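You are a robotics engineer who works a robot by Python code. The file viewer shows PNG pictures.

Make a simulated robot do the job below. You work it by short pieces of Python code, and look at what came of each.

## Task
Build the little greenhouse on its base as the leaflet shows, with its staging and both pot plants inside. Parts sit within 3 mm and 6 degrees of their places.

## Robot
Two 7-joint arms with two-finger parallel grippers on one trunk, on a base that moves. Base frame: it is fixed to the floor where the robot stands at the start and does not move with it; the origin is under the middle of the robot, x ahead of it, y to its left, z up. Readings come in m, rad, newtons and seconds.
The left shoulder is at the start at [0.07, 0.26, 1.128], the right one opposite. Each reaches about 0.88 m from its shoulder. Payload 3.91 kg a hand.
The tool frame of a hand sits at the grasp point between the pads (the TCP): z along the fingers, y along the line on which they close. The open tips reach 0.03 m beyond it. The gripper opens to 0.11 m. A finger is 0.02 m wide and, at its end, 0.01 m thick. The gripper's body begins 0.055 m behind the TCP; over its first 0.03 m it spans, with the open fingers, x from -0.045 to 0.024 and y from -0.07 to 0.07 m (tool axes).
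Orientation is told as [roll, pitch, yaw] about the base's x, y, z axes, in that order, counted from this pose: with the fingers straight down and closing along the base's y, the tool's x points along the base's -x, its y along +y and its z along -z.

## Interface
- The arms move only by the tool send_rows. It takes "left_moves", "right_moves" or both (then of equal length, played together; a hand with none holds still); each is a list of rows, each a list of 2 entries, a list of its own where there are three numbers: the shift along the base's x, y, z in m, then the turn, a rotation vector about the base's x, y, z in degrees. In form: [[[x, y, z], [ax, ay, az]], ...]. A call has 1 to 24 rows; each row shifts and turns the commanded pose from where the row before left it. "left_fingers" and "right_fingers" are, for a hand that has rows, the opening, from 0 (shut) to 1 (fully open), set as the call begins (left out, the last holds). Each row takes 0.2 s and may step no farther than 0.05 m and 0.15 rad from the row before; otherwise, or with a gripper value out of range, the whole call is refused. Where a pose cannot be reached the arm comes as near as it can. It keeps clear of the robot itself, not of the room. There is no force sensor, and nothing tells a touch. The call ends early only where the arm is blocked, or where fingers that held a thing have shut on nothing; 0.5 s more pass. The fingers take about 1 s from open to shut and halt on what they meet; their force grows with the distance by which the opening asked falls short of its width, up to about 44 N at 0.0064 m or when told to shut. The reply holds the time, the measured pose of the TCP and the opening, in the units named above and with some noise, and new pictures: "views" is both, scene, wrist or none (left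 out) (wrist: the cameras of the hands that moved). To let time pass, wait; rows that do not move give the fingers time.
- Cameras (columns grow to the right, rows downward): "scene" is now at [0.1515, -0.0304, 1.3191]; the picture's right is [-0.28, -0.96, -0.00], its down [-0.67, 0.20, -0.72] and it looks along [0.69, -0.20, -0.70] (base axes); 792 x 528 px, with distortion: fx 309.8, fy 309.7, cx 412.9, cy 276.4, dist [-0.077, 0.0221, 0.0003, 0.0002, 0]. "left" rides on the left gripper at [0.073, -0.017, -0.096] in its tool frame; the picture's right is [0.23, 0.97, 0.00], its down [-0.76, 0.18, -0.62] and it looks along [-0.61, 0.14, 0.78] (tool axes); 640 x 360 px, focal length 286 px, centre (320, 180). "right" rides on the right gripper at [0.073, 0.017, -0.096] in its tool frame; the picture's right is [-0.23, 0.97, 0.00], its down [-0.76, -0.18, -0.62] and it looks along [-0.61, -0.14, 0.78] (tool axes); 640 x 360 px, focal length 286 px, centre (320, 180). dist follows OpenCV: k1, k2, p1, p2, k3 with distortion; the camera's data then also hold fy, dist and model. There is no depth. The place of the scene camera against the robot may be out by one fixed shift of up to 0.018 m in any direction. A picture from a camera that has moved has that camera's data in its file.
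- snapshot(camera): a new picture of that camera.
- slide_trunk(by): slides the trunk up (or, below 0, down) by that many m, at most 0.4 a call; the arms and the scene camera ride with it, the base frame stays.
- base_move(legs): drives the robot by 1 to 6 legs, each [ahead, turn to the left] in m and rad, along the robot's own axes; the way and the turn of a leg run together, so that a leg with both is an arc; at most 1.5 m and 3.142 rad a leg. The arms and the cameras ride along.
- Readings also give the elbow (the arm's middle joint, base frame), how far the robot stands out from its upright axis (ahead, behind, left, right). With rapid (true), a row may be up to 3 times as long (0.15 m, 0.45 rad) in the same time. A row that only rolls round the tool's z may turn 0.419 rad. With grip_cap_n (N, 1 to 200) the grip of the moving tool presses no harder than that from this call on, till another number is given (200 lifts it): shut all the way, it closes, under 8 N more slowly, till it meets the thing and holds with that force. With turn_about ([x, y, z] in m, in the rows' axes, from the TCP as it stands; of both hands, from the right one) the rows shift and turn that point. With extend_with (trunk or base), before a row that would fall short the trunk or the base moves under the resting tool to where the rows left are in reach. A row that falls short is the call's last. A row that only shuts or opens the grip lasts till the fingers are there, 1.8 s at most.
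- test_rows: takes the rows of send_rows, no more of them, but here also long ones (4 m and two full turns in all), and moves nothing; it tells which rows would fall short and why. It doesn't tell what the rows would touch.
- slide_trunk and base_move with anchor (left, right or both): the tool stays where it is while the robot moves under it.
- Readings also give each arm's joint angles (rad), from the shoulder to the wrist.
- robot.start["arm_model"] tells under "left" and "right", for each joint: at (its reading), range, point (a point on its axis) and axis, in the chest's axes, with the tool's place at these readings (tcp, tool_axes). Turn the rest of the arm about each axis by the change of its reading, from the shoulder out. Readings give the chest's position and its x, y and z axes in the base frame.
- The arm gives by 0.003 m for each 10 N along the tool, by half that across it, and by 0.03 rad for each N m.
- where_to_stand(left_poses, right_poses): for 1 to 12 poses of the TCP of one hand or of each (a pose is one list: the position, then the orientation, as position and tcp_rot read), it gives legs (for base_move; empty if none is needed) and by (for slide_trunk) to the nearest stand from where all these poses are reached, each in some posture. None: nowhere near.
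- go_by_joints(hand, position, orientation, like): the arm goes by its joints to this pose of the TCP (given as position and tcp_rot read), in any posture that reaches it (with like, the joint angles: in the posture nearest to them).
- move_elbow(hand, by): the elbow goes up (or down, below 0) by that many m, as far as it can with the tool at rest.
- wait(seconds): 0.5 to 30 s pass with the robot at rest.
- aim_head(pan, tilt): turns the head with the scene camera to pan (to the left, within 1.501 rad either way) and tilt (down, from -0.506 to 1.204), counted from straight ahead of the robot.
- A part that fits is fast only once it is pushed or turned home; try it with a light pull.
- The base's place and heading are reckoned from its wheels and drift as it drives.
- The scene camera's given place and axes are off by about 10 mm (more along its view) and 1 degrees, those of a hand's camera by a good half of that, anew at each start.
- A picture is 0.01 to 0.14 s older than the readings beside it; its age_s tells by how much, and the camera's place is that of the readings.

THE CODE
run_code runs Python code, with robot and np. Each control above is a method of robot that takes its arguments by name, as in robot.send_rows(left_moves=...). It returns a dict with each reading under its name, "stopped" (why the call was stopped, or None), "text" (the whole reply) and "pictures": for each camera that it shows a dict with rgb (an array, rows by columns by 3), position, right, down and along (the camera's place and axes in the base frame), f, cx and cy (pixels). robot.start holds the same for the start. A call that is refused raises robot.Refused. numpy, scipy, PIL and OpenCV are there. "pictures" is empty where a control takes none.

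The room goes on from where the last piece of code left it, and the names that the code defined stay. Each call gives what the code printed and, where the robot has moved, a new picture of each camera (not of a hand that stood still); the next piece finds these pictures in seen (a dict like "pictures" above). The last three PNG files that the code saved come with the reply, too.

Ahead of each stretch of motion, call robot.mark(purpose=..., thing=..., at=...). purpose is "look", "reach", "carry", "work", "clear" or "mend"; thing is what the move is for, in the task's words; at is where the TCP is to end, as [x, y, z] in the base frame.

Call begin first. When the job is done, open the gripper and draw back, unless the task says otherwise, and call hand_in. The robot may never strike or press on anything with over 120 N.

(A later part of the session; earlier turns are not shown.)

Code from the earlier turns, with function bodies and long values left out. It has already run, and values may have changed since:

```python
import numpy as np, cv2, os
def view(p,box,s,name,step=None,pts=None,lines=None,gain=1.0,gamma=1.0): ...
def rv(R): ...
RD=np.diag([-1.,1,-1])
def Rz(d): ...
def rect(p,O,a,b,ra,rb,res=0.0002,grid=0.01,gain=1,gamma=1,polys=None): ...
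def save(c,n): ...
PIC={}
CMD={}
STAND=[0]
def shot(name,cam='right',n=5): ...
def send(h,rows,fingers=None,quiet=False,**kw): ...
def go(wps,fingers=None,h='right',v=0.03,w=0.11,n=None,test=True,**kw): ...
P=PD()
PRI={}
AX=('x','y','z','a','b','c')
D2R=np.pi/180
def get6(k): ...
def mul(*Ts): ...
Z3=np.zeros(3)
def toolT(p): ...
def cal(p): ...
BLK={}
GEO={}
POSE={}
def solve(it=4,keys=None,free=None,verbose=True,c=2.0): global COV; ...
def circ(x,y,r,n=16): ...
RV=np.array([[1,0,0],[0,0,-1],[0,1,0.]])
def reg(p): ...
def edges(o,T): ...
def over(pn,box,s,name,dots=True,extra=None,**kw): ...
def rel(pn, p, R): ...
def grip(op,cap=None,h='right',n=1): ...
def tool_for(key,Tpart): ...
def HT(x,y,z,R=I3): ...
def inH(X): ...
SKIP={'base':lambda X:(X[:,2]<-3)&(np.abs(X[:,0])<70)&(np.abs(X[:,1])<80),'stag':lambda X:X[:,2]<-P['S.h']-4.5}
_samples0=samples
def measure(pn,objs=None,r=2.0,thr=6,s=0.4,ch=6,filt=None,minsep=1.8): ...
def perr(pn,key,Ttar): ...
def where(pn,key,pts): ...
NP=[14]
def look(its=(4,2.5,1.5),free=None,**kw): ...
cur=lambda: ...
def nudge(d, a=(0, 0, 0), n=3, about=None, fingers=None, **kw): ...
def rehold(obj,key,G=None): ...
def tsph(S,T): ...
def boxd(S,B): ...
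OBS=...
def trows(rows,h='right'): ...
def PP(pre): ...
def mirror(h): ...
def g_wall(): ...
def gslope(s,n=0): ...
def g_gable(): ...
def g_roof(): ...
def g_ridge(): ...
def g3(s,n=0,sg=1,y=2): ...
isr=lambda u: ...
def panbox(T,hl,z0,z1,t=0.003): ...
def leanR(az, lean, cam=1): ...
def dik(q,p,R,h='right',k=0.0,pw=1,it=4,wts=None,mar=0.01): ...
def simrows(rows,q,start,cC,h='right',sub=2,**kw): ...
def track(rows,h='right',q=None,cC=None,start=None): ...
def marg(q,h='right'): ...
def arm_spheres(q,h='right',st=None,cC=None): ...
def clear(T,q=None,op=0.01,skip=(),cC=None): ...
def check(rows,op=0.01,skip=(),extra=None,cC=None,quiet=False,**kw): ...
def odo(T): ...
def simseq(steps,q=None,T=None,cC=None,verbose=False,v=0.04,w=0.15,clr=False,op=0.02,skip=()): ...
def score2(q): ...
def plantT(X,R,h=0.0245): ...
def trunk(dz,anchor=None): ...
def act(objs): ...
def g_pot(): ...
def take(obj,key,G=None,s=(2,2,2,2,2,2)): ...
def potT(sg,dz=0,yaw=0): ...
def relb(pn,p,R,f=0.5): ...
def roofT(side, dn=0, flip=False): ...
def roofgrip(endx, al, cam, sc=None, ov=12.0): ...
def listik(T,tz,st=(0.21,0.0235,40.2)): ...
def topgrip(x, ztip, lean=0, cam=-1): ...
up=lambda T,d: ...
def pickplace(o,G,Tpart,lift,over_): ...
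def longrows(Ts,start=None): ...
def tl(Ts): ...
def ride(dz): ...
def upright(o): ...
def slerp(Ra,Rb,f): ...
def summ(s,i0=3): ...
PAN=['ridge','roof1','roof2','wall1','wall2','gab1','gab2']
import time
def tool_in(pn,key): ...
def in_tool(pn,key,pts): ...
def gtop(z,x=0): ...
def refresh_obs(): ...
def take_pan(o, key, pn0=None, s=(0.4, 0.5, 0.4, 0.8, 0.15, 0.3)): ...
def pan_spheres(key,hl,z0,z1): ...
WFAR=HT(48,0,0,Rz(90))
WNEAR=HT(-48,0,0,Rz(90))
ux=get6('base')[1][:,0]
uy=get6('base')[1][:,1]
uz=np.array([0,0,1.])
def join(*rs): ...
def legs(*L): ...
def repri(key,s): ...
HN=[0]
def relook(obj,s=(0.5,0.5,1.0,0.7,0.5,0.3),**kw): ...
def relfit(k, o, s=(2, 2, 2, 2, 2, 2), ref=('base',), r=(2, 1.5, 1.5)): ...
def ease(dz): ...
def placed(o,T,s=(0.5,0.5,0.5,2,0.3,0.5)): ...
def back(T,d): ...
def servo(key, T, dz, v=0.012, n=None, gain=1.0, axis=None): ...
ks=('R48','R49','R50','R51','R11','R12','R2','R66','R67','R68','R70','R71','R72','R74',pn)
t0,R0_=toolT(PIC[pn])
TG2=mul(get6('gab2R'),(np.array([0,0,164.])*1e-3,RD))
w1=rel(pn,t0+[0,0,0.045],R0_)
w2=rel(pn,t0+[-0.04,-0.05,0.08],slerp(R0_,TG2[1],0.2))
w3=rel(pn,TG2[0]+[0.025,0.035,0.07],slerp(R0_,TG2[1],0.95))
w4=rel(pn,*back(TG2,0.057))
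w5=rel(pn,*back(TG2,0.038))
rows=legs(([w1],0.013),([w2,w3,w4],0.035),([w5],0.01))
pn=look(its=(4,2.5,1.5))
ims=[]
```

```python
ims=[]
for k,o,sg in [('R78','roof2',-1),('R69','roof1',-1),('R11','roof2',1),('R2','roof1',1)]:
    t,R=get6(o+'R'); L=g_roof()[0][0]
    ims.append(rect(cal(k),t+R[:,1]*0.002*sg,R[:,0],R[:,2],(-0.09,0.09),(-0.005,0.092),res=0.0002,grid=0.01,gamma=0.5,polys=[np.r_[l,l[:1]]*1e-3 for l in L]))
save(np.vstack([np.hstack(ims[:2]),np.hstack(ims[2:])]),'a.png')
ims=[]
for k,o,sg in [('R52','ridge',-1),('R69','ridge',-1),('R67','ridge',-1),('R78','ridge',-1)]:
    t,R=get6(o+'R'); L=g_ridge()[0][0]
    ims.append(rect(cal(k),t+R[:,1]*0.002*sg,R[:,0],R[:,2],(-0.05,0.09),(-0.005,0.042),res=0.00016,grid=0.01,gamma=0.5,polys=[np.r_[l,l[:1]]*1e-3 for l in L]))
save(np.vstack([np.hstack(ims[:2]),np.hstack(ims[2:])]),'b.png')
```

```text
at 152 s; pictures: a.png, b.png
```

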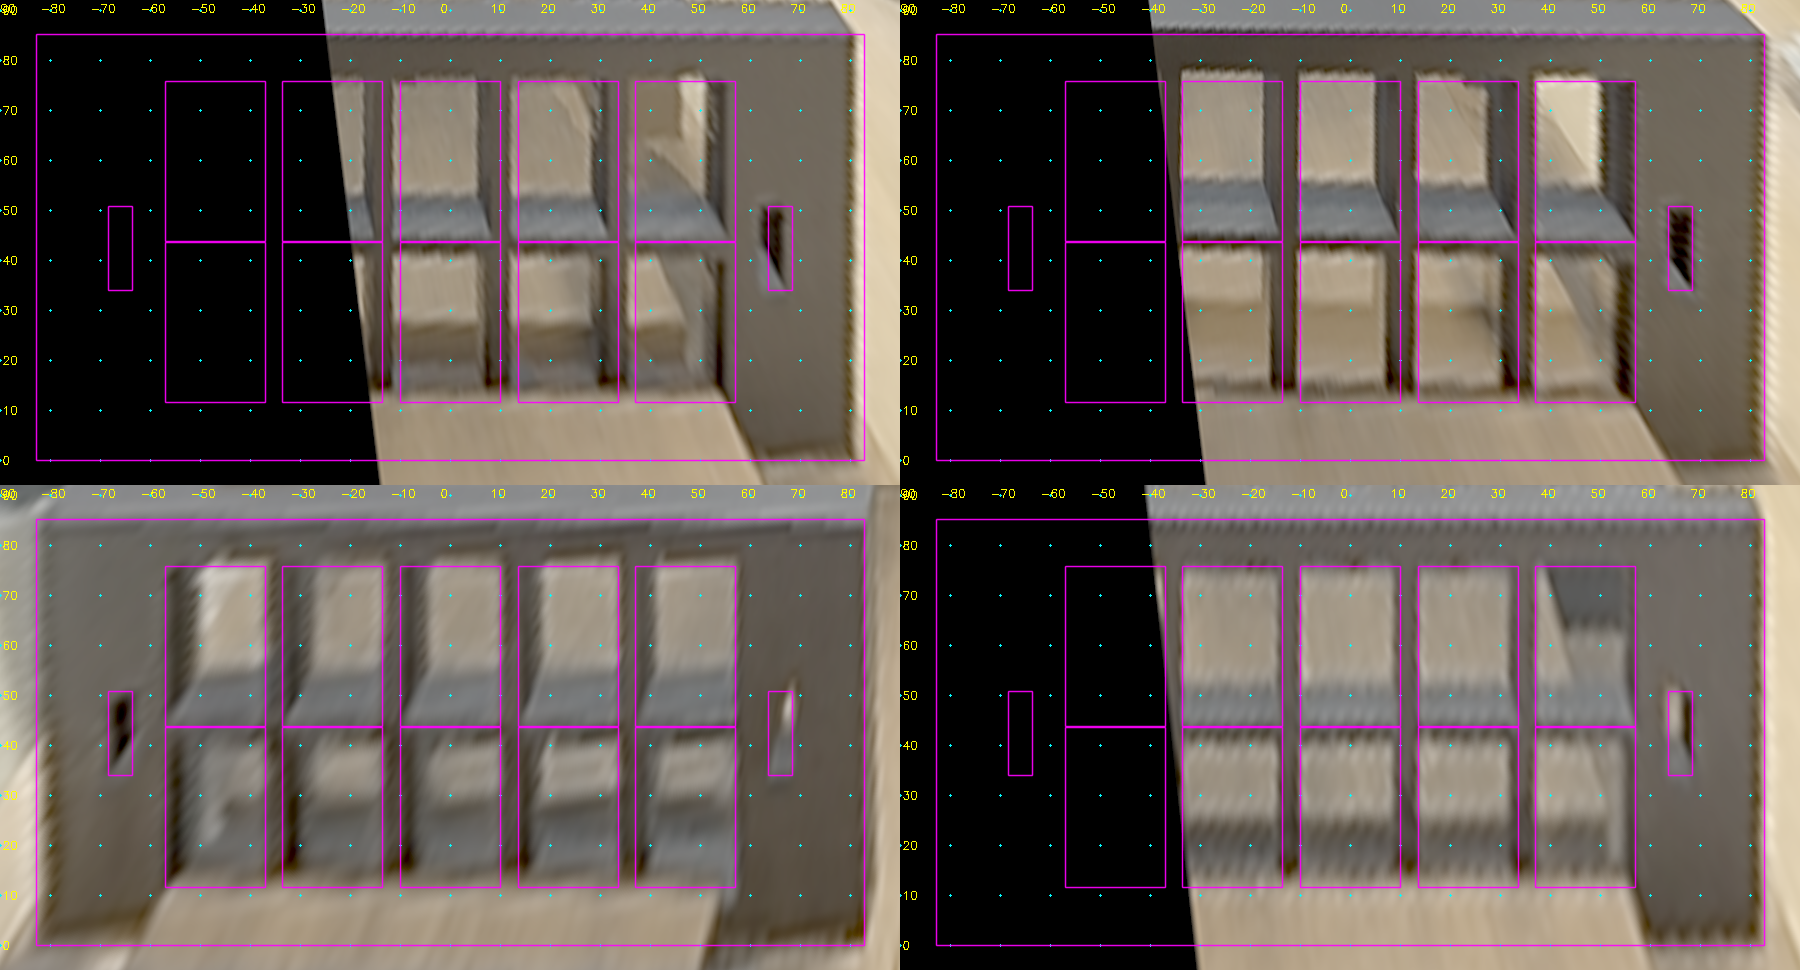

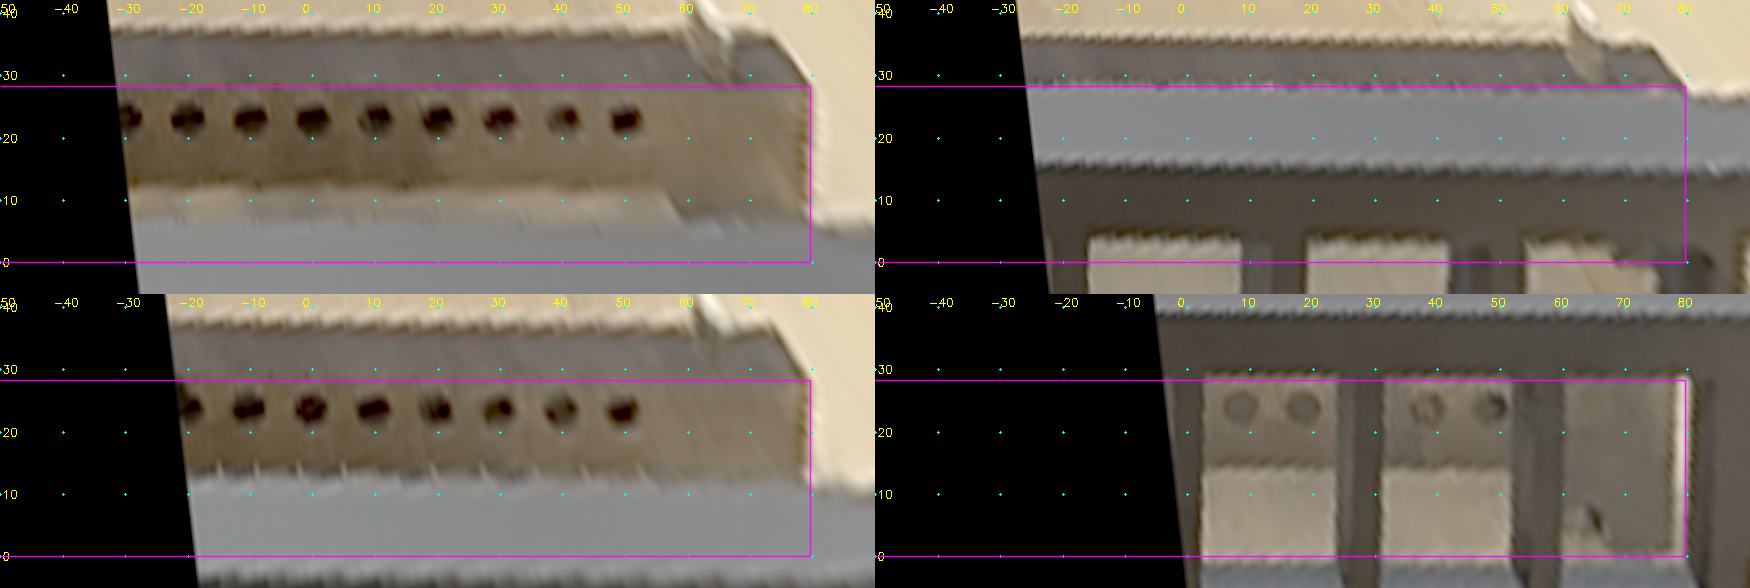

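```python
for k,v in {'O.z0':24.6,'O.pz':36.0,'O.wz':16.5,'O.t':4.0}.items(): P[k]=v; PRI[k]=(v,0.6 if k!='O.t' else 0.05)
for k,v,s_ in [('G.nc',1.3,0.4),('G.nz',2.0,0.6),('D.nd',8.0,1.5),('D.hz',23.5,1.0),('D.hr',2.6,0.3)]: P[k]=v; PRI[k]=(v,s_)
def g_gable():
    g=PP('G'); sw,ts,tl,th=g('sw'),g('ts'),g('tl'),g('th'); cb=np.cos(g('be')*D2R); top=gslope((g('nw')+g('nc'))/cb)
    half=[(48-sw-g('cx'),0),(48-sw,g('cz')),(48-sw,g('st')),(48+sw,g('st')),(48+sw,g('cz')),(48+sw+g('cx'),0),(g('hl'),0),gslope(g('hl')/cb),gslope(ts+tl),gslope(ts+tl,th-3),gslope(ts+tl-1.2,th),gslope(ts-tl+1.2,th),gslope(ts-tl,th-3),gslope(ts-tl),top,(g('nw'),top[1]-g('nz')),(g('nw'),g('nb'))]
    return [([mirror(half),circ(0,g('oz'),g('or'))],g('t'),(Z3,RV))]
def g_ridge():
    g=PP('D'); gx=P['W.gx']; sw=2.3
    half=[(gx-sw-1.5,0),(gx-sw,2),(gx-sw,g('nd')),(gx+sw,g('nd')),(gx+sw,2),(gx+sw+1.5,0),(g('hl'),0),(g('hl'),g('h'))]
    a=np.arange(8)*np.pi/4; c=np.c_[np.cos(a),np.sin(a)]*g('hr')*1.04
    return [([mirror(half)]+[c+[10*i,g('hz')] for i in range(-5,6)],g('t'),(Z3,RV))]
GEO['gab1']=GEO['gab2']=g_gable; GEO['ridge']=g_ridge
P['G.th']=8.0; PRI['G.th']=(8.0,0.01); P['G.cx']=1.7; PRI['G.cx']=(1.7,0.2); P['G.cz']=2.2; PRI['G.cz']=(2.2,0.2)
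_edges0=globals().get('_edges0',edges)
def edges(o,T):
    A,B=_edges0(o,T)
    if o not in PAN: return A,B
    n=len(A)//2; m=len(GEO[o]()[0][0][0])
    return np.r_[A,A[:m]],np.r_[B,A[n:n+m]]
def gab_skip(X):
    b=P['G.be']*D2R; return (np.abs(X[:,0])*np.sin(b)+(X[:,2]-P['G.ha'])*np.cos(b))>4.0
SKIP['gab1']=SKIP['gab2']=gab_skip
def samples(p,ch=6):
    S=_samples0(p,ch)
    for o in list(S):
        t,R=POSE[p['state'][o]](p); L=(S[o]['X']-t)@R*1e3; k=np.ones(len(L),bool)
        if o in SKIP: k&=~SKIP[o](L)
        if p['state'][o]==o+'R': k&=~((S[o]['X'][:,2]<0.8185)&(np.abs(L[:,0])<68))
        S[o]={a:b[k] for a,b in S[o].items()}
        if not k.any(): del S[o]
    return S
for k in [k for k in BLK if k[1]=='edge' and k[2] in('gab1','gab2','ridge','roof1','roof2')]: del BLK[k]
ks=('R2','R11','R12','R48','R50','R51','R52','R67','R68','R69','R78'); RK=['ridge','roof1','roof2','gab1','gab2']
for k in [k for k in BLK if k[0]=='R78']: del BLK[k]
t_=time.time()
for r in (4,2.5,1.5):
    for k in ks: measure(k,RK,r=r if k=='R78' else min(r,2))
    solve(2,keys=lambda k:k[0] in ks and k[1]=='edge',free=lambda u:u.startswith(tuple('pic%s.'%k for k in ks)+('G.','O.','D.')+tuple(o+'R' for o in RK)))
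print(time.time()-t_); print({k:round(float(v),2) for k,v in P.items() if k[:2] in ('G.','O.','D.')})
for o in RK+['picR78']: k=o+'R' if o in PAN else o; print(o,[round(float(P[k+'.'+a]),2) for a in AX])
for k in ks: print(k,{q[2]:round(float(np.median(np.abs(b()))),2) for q,b in BLK.items() if q[0]==k and q[1]=='edge'})
tool_in('R78','gab2R'); over('R78',(280,0,640,280),4,'a.png',gamma=0.6)
```

```text
solve n 7780 med 0.16 >3: 93 step 0.337
solve n 7961 med 0.15 >3: 91 step 0.299
solve n 7922 med 0.15 >3: 52 step 0.096
5.919203519821167
{'G.hl': 61.06, 'G.ha': 166.88, 'G.be': 35.05, 'G.sw': 2.25, 'G.st': 64.55, 'G.cx': 1.7, 'G.cz': 2.2, 'G.nb': 154.83, 'G.nw': 2.26, 'G.ts': 49.01, 'G.tl': 8.05, 'G.th': 8.0, 'G.oz': 135.1, 'G.or': 8.9, 'G.t': 3.98, 'O.hl': 82.94, 'O.h': 86.25, 'O.sz': 43.04, 'O.sl': 8.53, 'O.sw': 2.62, 'O.px': 23.61, 'O.wx': 9.8, 'O.z0': 25.09, 'O.pz': 36.02, 'O.wz': 16.05, 'O.t': 3.98, 'D.hl': 79.99, 'D.h': 29.71, 'D.px': 65.98, 'D.ph': 7.65, 'D.pr': 1.8, 'D.t': 4.06, 'G.nc': 1.05, 'G.nz': 3.23, 'D.nd': 8.0, 'D.hz': 24.4, 'D.hr': 2.97}
ridge [668.4, -456.32, 802.18, 0.17, 0.03, 10.77]
roof1 [674.2, -486.87, 801.87, 0.1, 0.08, 10.76]
roof2 [680.02, -517.35, 801.81, 0.12, 0.07, 10.76]
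gab1 [697.42, -608.84, 797.83, 0.07, 0.09, 10.75]
gab2 [703.1, -639.33, 797.75, 0.06, 0.13, 10.71]
picR78 [-1.23, -1.57, -0.14, 0.03, -0.02, -0.13]
R2 {'base': 0.2, 'stag': 0.27, 'wall1': 0.08, 'wall2': 0.23, 'ridge': 0.15, 'roof1': 0.15, 'roof2': 0.11, 'gab1': 0.15, 'gab2': 0.26}
R11 {'stag': 0.27, 'red': 0.75, 'wall1': 0.18, 'wall2': 0.18, 'ridge': 0.1, 'roof1': 0.18, 'roof2': 0.16, 'gab1': 0.19, 'gab2': 0.32}
R12 {'base': 0.29, 'stag': 0.33, 'wall1': 0.16, 'wall2': 0.15, 'ridge': 0.19, 'roof1': 0.2, 'roof2': 0.18, 'gab1': 0.15, 'gab2': 0.21}
R48 {'base': 0.15, 'stag': 0.71, 'wall1': 0.13, 'wall2': 0.14, 'ridge': 0.27, 'roof1': 0.19, 'roof2': 0.12, 'gab1': 0.12, 'gab2': 0.09}
R50 {'wall1': 0.16, 'wall2': 0.16, 'ridge': 0.25, 'roof1': 0.19, 'roof2': 0.12, 'gab1': 0.12, 'gab2': 0.09}
R51 {'wall1': 0.17, 'wall2': 0.15, 'ridge': 0.13, 'roof1': 0.17, 'roof2': 0.16, 'gab1': 0.1, 'gab2': 0.13}
R52 {'wall1': 0.19, 'wall2': 0.12, 'ridge': 0.2, 'roof1': 0.17, 'roof2': 0.13, 'gab1': 0.12, 'gab2': 0.1}
R67 {'base': 0.24, 'wall2': 0.07, 'ridge': 0.15, 'roof1': 0.18, 'roof2': 0.15, 'gab1': 0.13, 'gab2': 0.1}
R68 {'wall2': 0.08, 'ridge': 0.12, 'roof1': 0.15, 'roof2': 0.16, 'gab1': 0.08, 'gab2': 0.1}
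R69 {'wall2': 0.28, 'ridge': 0.07, 'roof1': 0.13, 'roof2': 0.17, 'gab1': 0.09, 'gab2': 0.11}
R78 {'ridge': 0.43, 'roof1': 0.07, 'roof2': 0.11, 'gab1': 0.11, 'gab2': 0.13}
  tool in gab2R [ -0.43  -0.68 205.85] [-0.08 -0.47  0.12]
at 152 s; pictures: a.png
```

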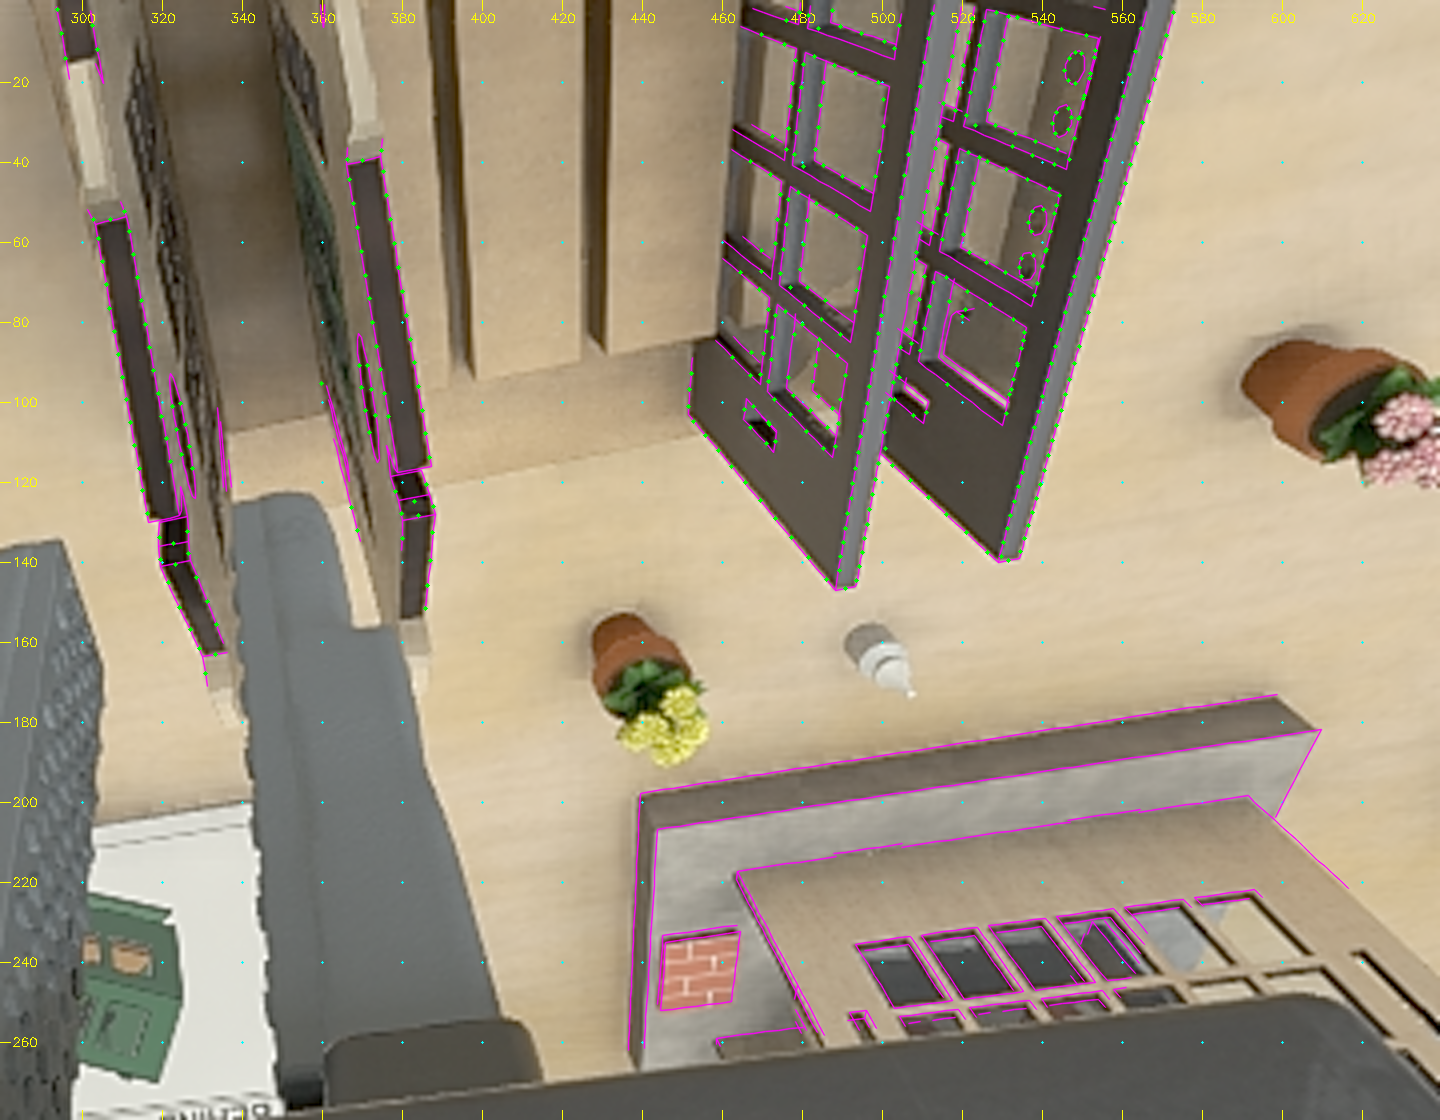

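```python
for o in ('gab1','gab2','ridge'): PRI[o+'R.z']=(801.85,0.1)
solve(3,keys=lambda k:k[0] in ks and k[1]=='edge',free=lambda u:u.startswith(tuple('pic%s.'%k for k in ks)+('G.','O.','D.')+tuple(o+'R' for o in RK)))
print({k:round(float(v),2) for k,v in P.items() if k[:2] in ('G.','D.')}); refresh_obs()
TG2=mul(get6('gab2R'),(np.array([0,0,164.])*1e-3,RD)); tool_in(pn,'gab2R')
go([rel(pn,*TG2)],v=0.01,test=False)
pn0=look(its=(4,2.5,1.5),objs=RK); t,R=tool_in(pn0,'gab2R')
assert abs(t[1])<0.002
grip(0.0)
take_pan('gab2','g2H',pn0)
pn=look(its=(3,2,1.5),objs=RK,free=['g2H.']); print([round(float(P['g2H.'+a]),2) for a in AX]); print(in_tool(pn,'g2H',[(0,0,160),(-48,0,0),(48,0,0)]))
over(pn,(260,0,400,200),5.5,'a.png',gamma=0.6)
GLEFT=HT(0,66,0); GRIGHT=HT(0,-66,0)
t0,R0_=toolT(PIC[pn]); Tt=tool_for('g2H',GLEFT)
a1=rel(pn,t0+uz*0.035,R0_); a2=rel(pn,t0+uz*0.13+ux*0.03,R0_); a3=rel(pn,t0+uz*0.175+ux*0.11+uy*0.01,Tt[1]); a4=rel(pn,Tt[0]+uz*0.16-ux*0.01-uy*0.02,Tt[1]); a5=rel(pn,Tt[0]+uz*0.15,Tt[1]); a6=rel(pn,Tt[0]+uz*0.134,Tt[1])
rows=legs(([a1],0.014),([a2,a3,a4,a5],0.037),([a6],0.01)); check(rows,0.004,extra=pan_spheres('g2H',61,0,125)); print(trows(rows))
```

```text
solve n 7922 med 0.15 >3: 49 step 0.05
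{'G.hl': 61.06, 'G.ha': 162.82, 'G.be': 35.05, 'G.sw': 2.25, 'G.st': 60.52, 'G.cx': 1.7, 'G.cz': 2.2, 'G.nb': 150.77, 'G.nw': 2.25, 'G.ts': 49.0, 'G.tl': 8.05, 'G.th': 8.0, 'G.oz': 131.05, 'G.or': 8.9, 'G.t': 3.98, 'D.hl': 79.97, 'D.h': 30.0, 'D.px': 65.98, 'D.ph': 7.65, 'D.pr': 1.8, 'D.t': 4.06, 'G.nc': 1.04, 'G.nz': 3.44, 'D.nd': 8.0, 'D.hz': 24.68, 'D.hr': 2.97}
  tool in gab2R [ -0.41  -0.68 201.78] [-0.08 -0.46  0.12]
t 152.8 R [ 0.7007 -0.6407  0.966 ] [-0.06  0.34 10.77] op 0.018 q [ 0.99  2.11 -1.93  1.21 -0.83  0.55  1.34] chest [0.2116, 0.0234, 1.2583]
   meas-cmd mm [-0.   2.2 -0.6] deg [ 0.16  0.14 -0.08]
R79 {'ridge': (63, 84), 'roof1': (187, 210), 'roof2': (232, 251), 'gab1': (62, 83), 'gab2': (77, 95)} {'ridge': 0.22, 'roof1': 0.09, 'roof2': 0.08, 'gab1': 0.11, 'gab2': 0.12}
   tool [ 0.7043 -0.6398  0.9644] est-cmd [ 1.31  0.97 -1.82] [ 0.23  0.11 -0.03]
  tool in gab2R [  0.7   -0.54 162.6 ] [0.05 0.25 0.17]
t 153.5 R [ 0.6998 -0.6408  0.9662] [-0.06  0.4  10.66] op 0.0035 q [ 0.99  2.12 -1.93  1.21 -0.83  0.55  1.34] chest [0.2113, 0.0238, 1.2583]
   meas-cmd mm [-0.9  2.1 -0.2] deg [ 0.14  0.18 -0.17]
R80 {'ridge': (62, 84), 'roof1': (192, 209), 'roof2': (230, 252), 'gab1': (72, 112), 'gab2': (60, 69)} {'ridge': 0.21, 'roof1': 0.11, 'roof2': 0.09, 'gab1': 0.09, 'gab2': 0.14}
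   tool [ 0.7032 -0.6397  0.9652] est-cmd [ 0.22  1.06 -0.99] [ 0.27  0.   -0.1 ]
[0.34, 0.67, -0.04, 0.17, 0.0, 0.08]
[[  0.33   0.19   2.65]
 [ 47.64   0.6  162.85]
 [-48.36   0.74 162.44]]
rows 21 {'table': (8, 0), 'gab1': (5, 0), 'wall1': (9, 20), 'wall2': (9, 20)} ok True marg 0.29 end q [-0.21  2.11 -0.29  1.41 -1.14  0.59  2.04]
True
at 154 s; pictures: scene, right, a.png
```

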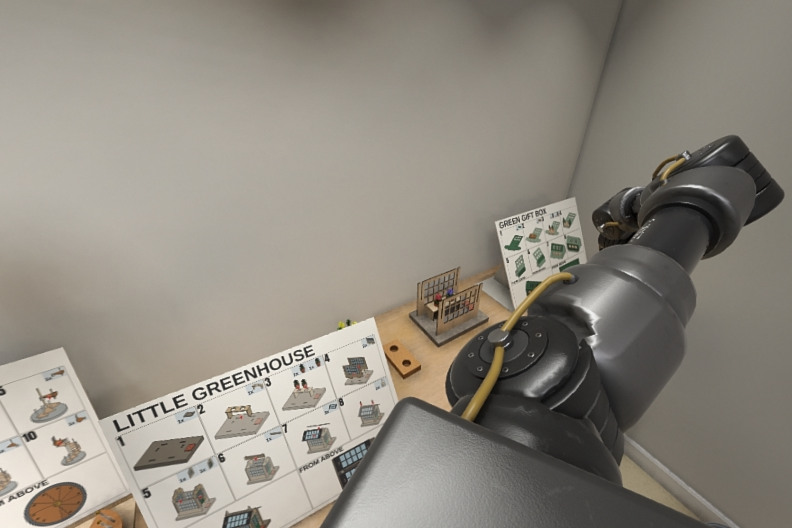

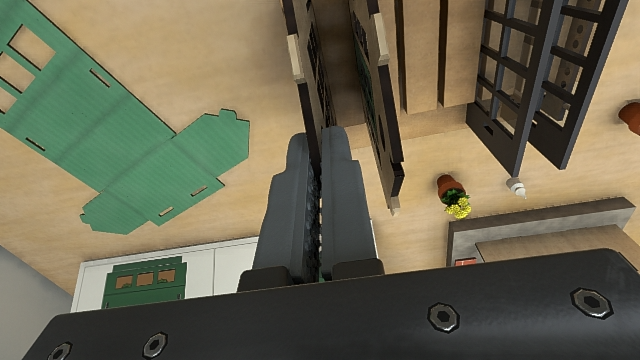

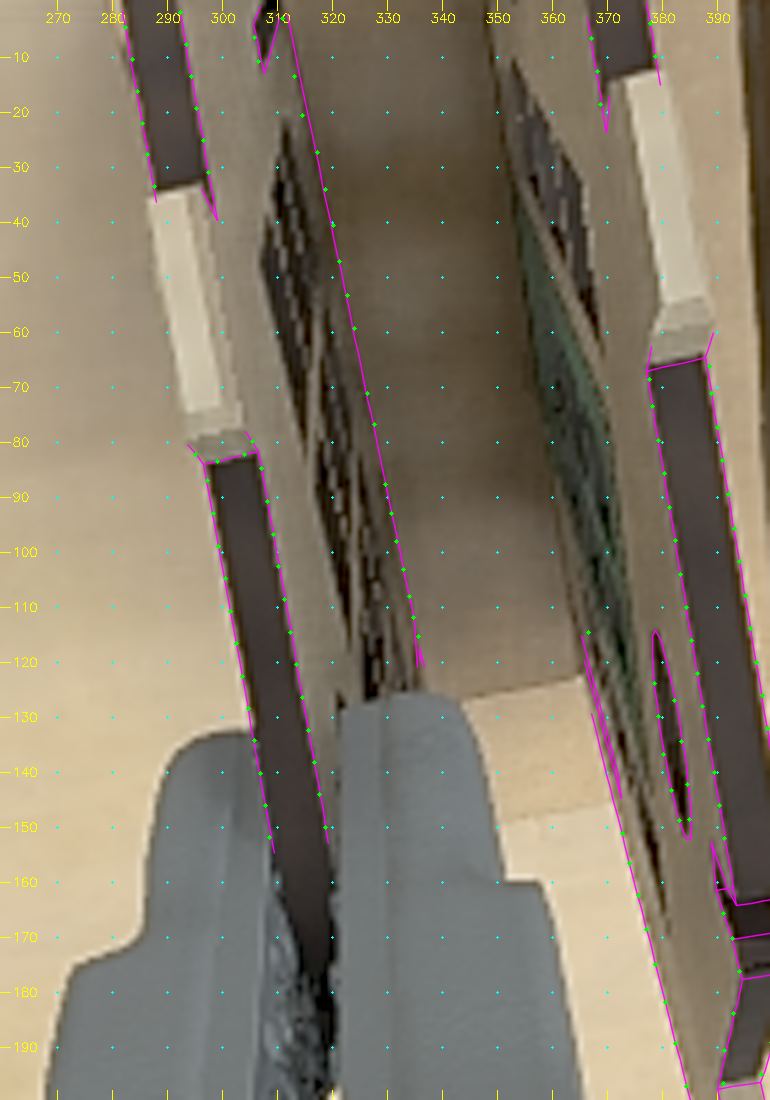

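```python
def perrow(rows,extra,op=0.004,lim=0.03):
    S_=get6('st%d'%STAND[0]); out=[]
    for i,(T,q,ok) in enumerate(track(rows)):
        T=mul(S_,T); a=min((boxd(tsph(extra,T),B),k) for k,B in OBS.items()) if extra is not None else (9,''); b=min((v,k) for k,v in clear(T,q,op).items())
        out.append((a[0],b[0]))
        if min(a[0],b[0])<lim: print(' ',i,'part %s %d'%(a[1],a[0]*1e3),'hand %s %d'%(b[1],b[0]*1e3),end=';')
    print(); return np.array(out)
c=perrow(rows,pan_spheres('g2H',61,0,125))
assert c[2:-2].min()>0.012
robot.mark(purpose='carry',thing='plain gable',at=rel(pn,*Tt)[0].tolist())
send('right',rows)
pn,key=relook('gab2',s=(0.3,0.7,0.3,0.5,0.1,0.3),its=(5,3,2,1.5)); e,a=perr(pn,key,GLEFT); print(where(pn,key,[(-48,0,0),(48,0,0),(-48,0,60),(48,0,60)]))
for w in('wall2P','wall1P'): print(where(pn,w,[(66,0,125),(66,0,60)]))
over(pn,(100,0,450,280),3.5,'a.png',gamma=0.7)
```

```text
0 part table 8 hand gab1 4;  1 part table 20 hand gab1 12;  2 part gab1 26 hand gab1 15;  3 part gab1 26 hand gab1 27;  4 part gab1 26 hand gab1 57;  5 part gab1 26 hand gab1 89;  6 part gab1 23 hand gab1 112;  7 part gab1 20 hand gab1 130;  8 part gab1 19 hand gab1 150;  9 part gab1 17 hand gab1 159;  18 part wall2 21 hand wall 85;  19 part wall2 12 hand wall 85;  20 part wall2 9 hand wall 85;
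t 158.1 R [ 0.9405 -0.306   1.1178] [-0.4   0.29 10.71] op 0.0035 q [-0.22  2.12 -0.3   1.42 -1.12  0.61  2.06] chest [0.2129, 0.0245, 1.2581]
   meas-cmd mm [1.5 1.3 1.2] deg [ 0.05  0.02 -0.09]
R81 {'base': (40, 75), 'stag': (11, 35), 'wall1': (167, 248), 'wall2': (24, 179), 'gab2': (54, 71), 'red': (2, 11), 'purple': (10, 31)} {'base': 0.27, 'stag': 0.27, 'wall1': 0.17, 'wall2': 0.57, 'gab2': 0.23, 'red': 0.22, 'purple': 0.21}
   tool [ 0.9418 -0.3013  1.116 ] est-cmd [0.48 2.84 0.83] [-0.08 -0.03 -0.07]
  slip [0.19, -2.59, -0.04, -0.92, -0.06, -0.42]
  part err mm [  0.63  -1.85 135.81] deg [-1.27 -0.03 -0.39]
[[-47.37  64.48 135.79]
 [ 48.63  63.83 135.84]
 [-47.39  65.81 195.77]
 [ 48.61  65.16 195.82]]
[[-47.95  66.39 125.29]
 [-47.94  66.24  60.29]]
[[ 48.33  66.72 125.14]
 [ 48.15  66.57  60.14]]
at 158 s; pictures: scene, right, a.png
```

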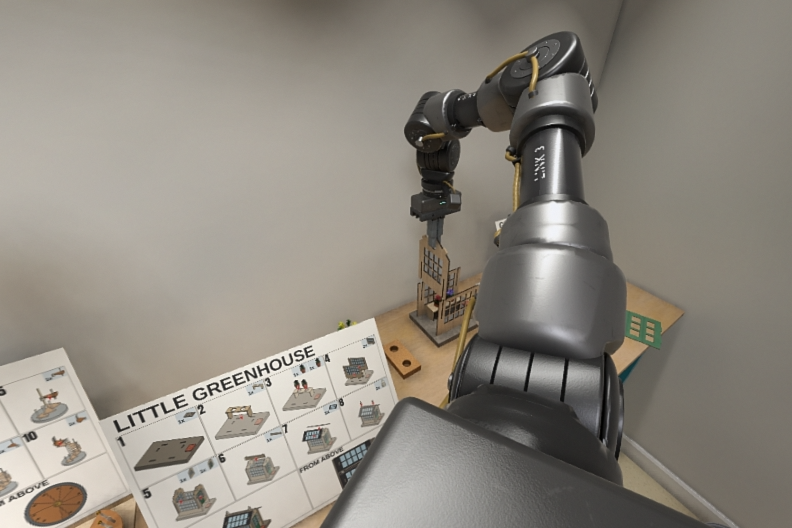

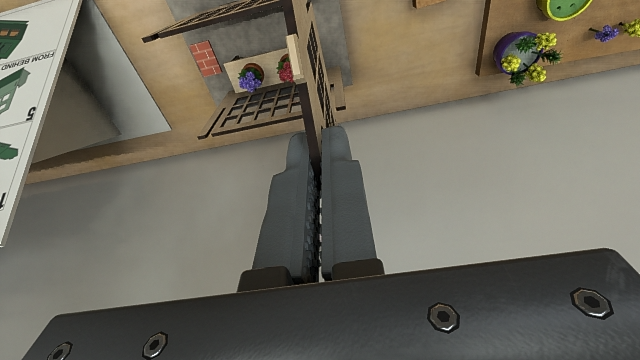

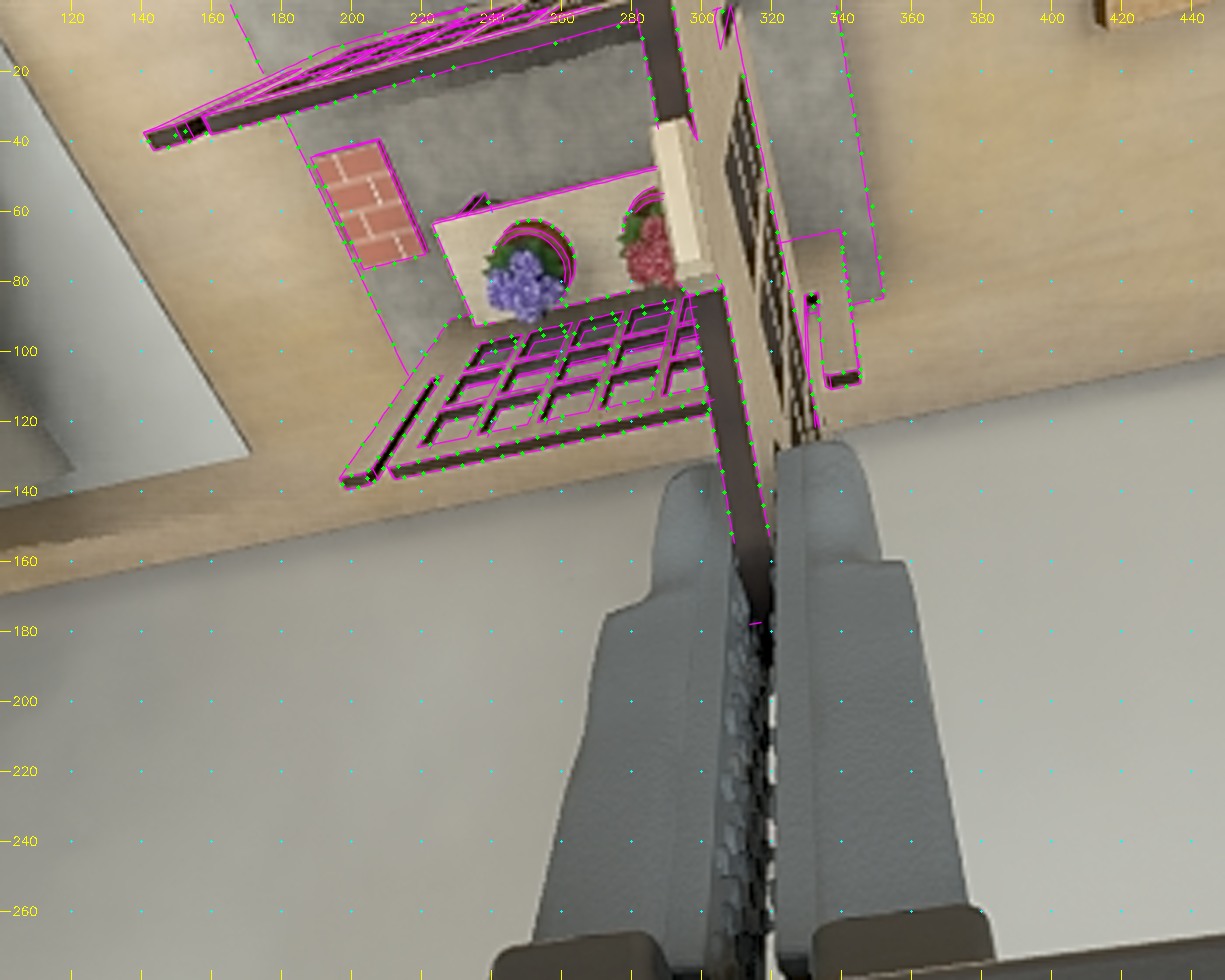

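```python
box=(290,0,355,135)
save(np.hstack([over('R81',box,8,None,gamma=0.8),view(PIC['R81'],box,8,None,gamma=0.8),view(PIC['R80'],box,8,None,gamma=0.5)]),'a.png')
```

```text
at 158 s; pictures: a.png
```

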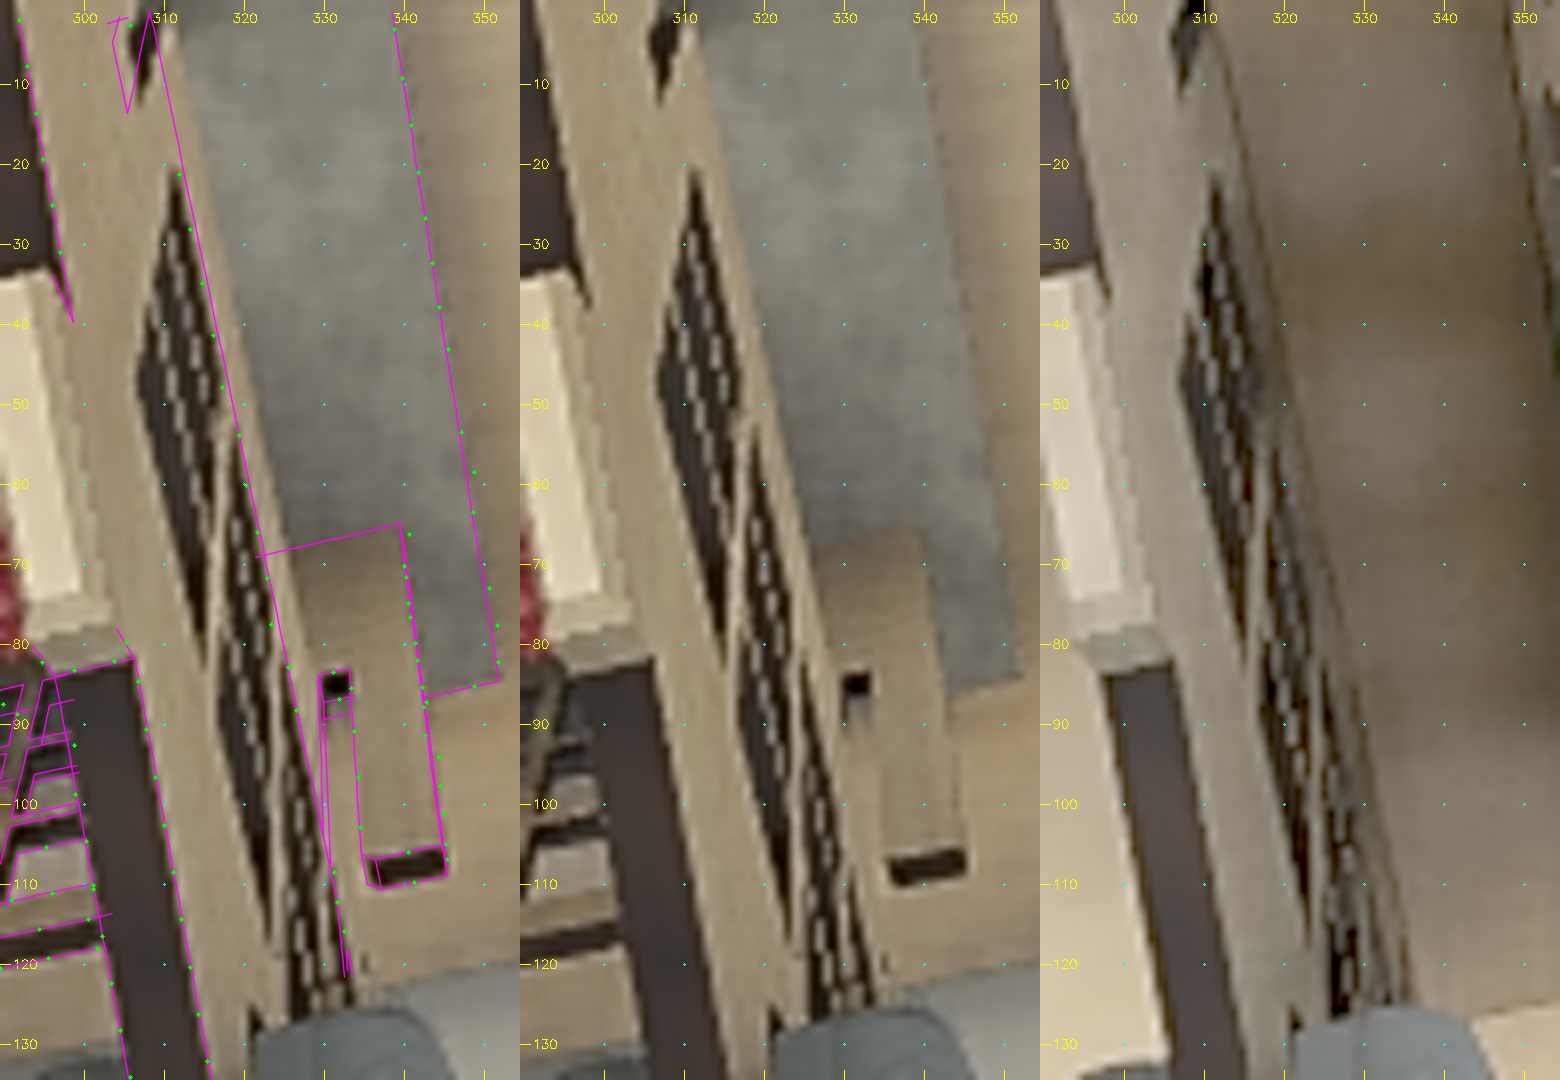

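```python
HOUSE=['base','stag','wall1','wall2']
def fit2(pn,obj,key,env=None,its=(4,2.5,1.5),rh=1.0,fre=()):
    env=env or [o for o in PIC[pn]['state'] if o!=obj and PIC[pn]['state'][o]!=o+'R' and o not in('red','purple')]
    for k in [k for k in BLK if k[0]==pn and k[1]=='edge']: del BLK[k]
    for r in its:
        c=measure(pn,env,r=r)
        if obj: c.update(measure(pn,[obj],r=rh))
        solve(2,keys=lambda k:k[0]==pn,free=lambda u:u.startswith(('pic'+pn+'.',)+((key+'.',) if key else ())+tuple(fre)),verbose=False)
    p=PIC[pn]; ts,Rs=odo(toolT(p)); print(pn,{k[2]:(c[k[2]][0],round(float(np.median(np.abs(b()))),2)) for k,b in BLK.items() if k[0]==pn and k[1]=='edge'},'\n   tool',inH(toolT(p)[0]).round(2),'est-cmd',((ts-p['cmd'][0])*1e3).round(2),np.degrees(rv(Rs@p['cmd'][1].T)).round(2))
def relook(obj,s=(0.3,0.5,0.3,0.5,0.2,0.3),**kw):
    HN[0]+=1; key='%sH%d'%(obj,HN[0]+10); rehold(obj,key); repri(key,s); NP[0]+=1; pn='R%d'%NP[0]; reg(shot(pn)); fit2(pn,obj,key,**kw)
    print('  slip',[round(float(P[key+'.'+a]-PRI[key+'.'+a][0]),2) for a in AX]); return pn,key
for a in AX: P[key+'.'+a]=PRI[key+'.'+a][0]
fit2(pn,'gab2',key); print('  slip',[round(float(P[key+'.'+a]-PRI[key+'.'+a][0]),2) for a in AX])
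GLEFT=HT(0.15,66.4,0,Rz(0.15))
e,a=perr(pn,key,GLEFT); print(where(pn,key,[(-48,0,0),(48,0,0),(-48,0,60),(48,0,60)]))
over(pn,(130,0,370,150),6,'a.png',gamma=0.7)
```

```text
R81 {'base': (39, 0.27), 'stag': (11, 0.23), 'wall1': (167, 0.17), 'wall2': (26, 0.55), 'gab2': (53, 0.13)} 
   tool [  0.86  67.54 298.49] est-cmd [0.44 2.82 0.86] [-0.07 -0.04 -0.07]
  slip [0.02, -0.39, -0.03, -0.13, -0.01, 0.03]
  part err mm [  0.31  -0.05 135.82] deg [-0.48  0.02 -0.1 ]
[[-47.54  66.3  135.84]
 [ 48.46  66.39 135.8 ]
 [-47.52  66.8  195.83]
 [ 48.48  66.89 195.8 ]]
at 158 s; pictures: a.png
```

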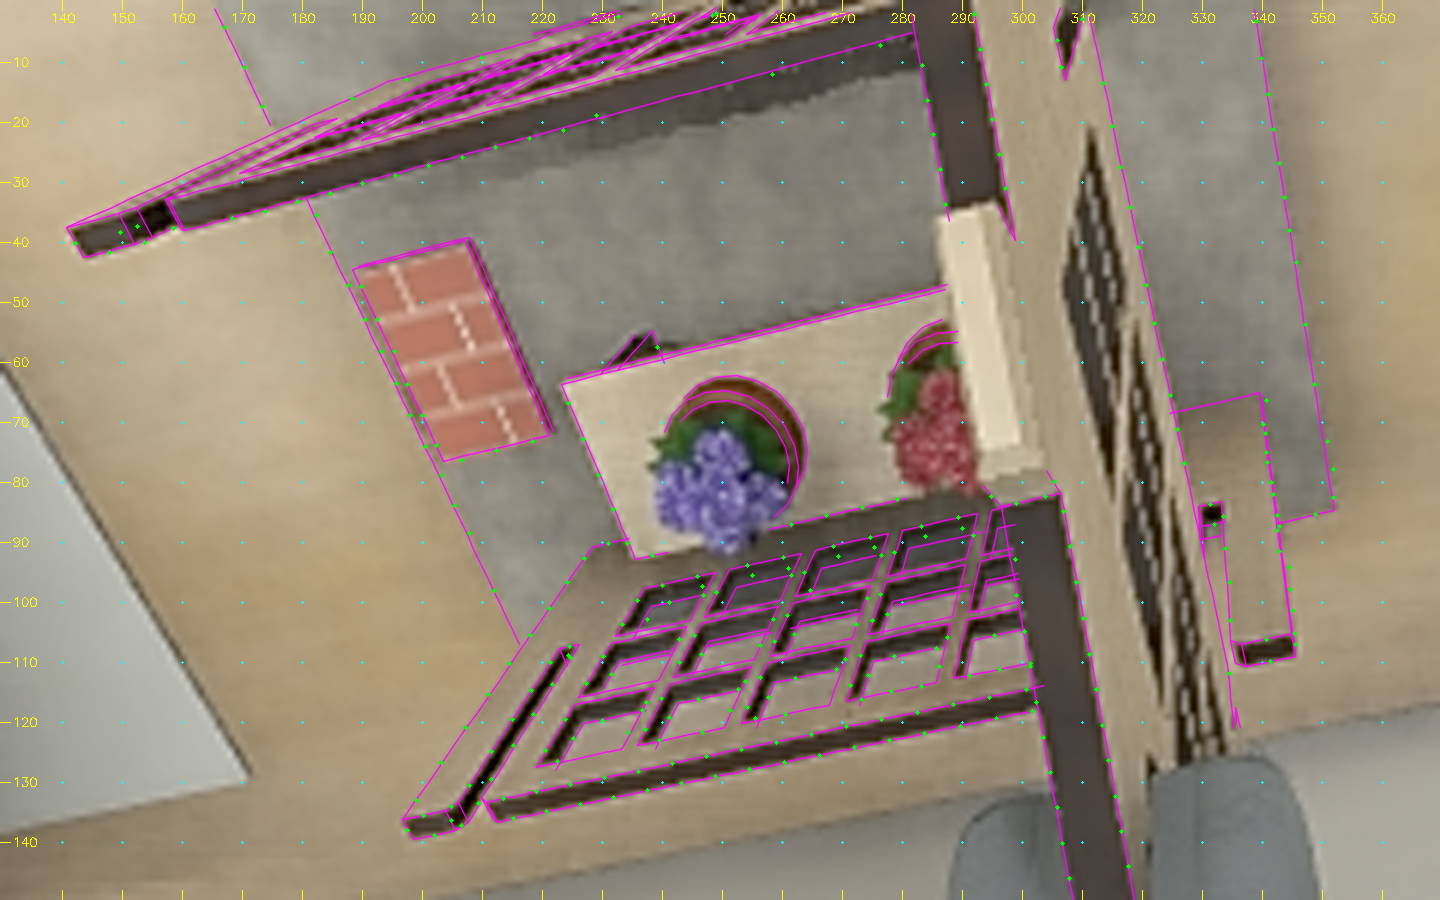

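```python
servo(key,GLEFT,71,v=0.007)
pn,key=relook('gab2'); e,a=perr(pn,key,GLEFT); print(where(pn,key,[(-48,0,0),(48,0,0),(-48,0,60),(48,0,60)]))
over(pn,(90,0,390,190),5,'a.png',gamma=0.7)
```

```text
t 160.6 R [ 0.9401 -0.3056  1.0527] [ 0.06  0.29 10.66] op 0.0035 q [-0.28  2.01 -0.27  1.43 -1.05  0.5   2.09] chest [0.2125, 0.0242, 1.2582]
   meas-cmd mm [1.8 1.8 1.1] deg [-0.02  0.02 -0.24]
R82 {'base': (45, 0.44), 'stag': (14, 1.01), 'wall1': (201, 0.19), 'wall2': (123, 0.19), 'gab2': (49, 0.1)} 
   tool [ -1.21  65.68 233.03] est-cmd [-1.13  1.96  0.21] [-0.06 -0.6   0.  ]
  slip [-0.0, -0.07, -0.01, -0.03, -0.0, 0.05]
  part err mm [-0.14 -0.88 70.34] deg [-0.12 -0.56  0.12]
[[-47.99  65.29  69.88]
 [ 48.01  65.75  70.81]
 [-48.57  65.42 129.87]
 [ 47.42  65.87 130.81]]
at 161 s; pictures: scene, right, a.png
```

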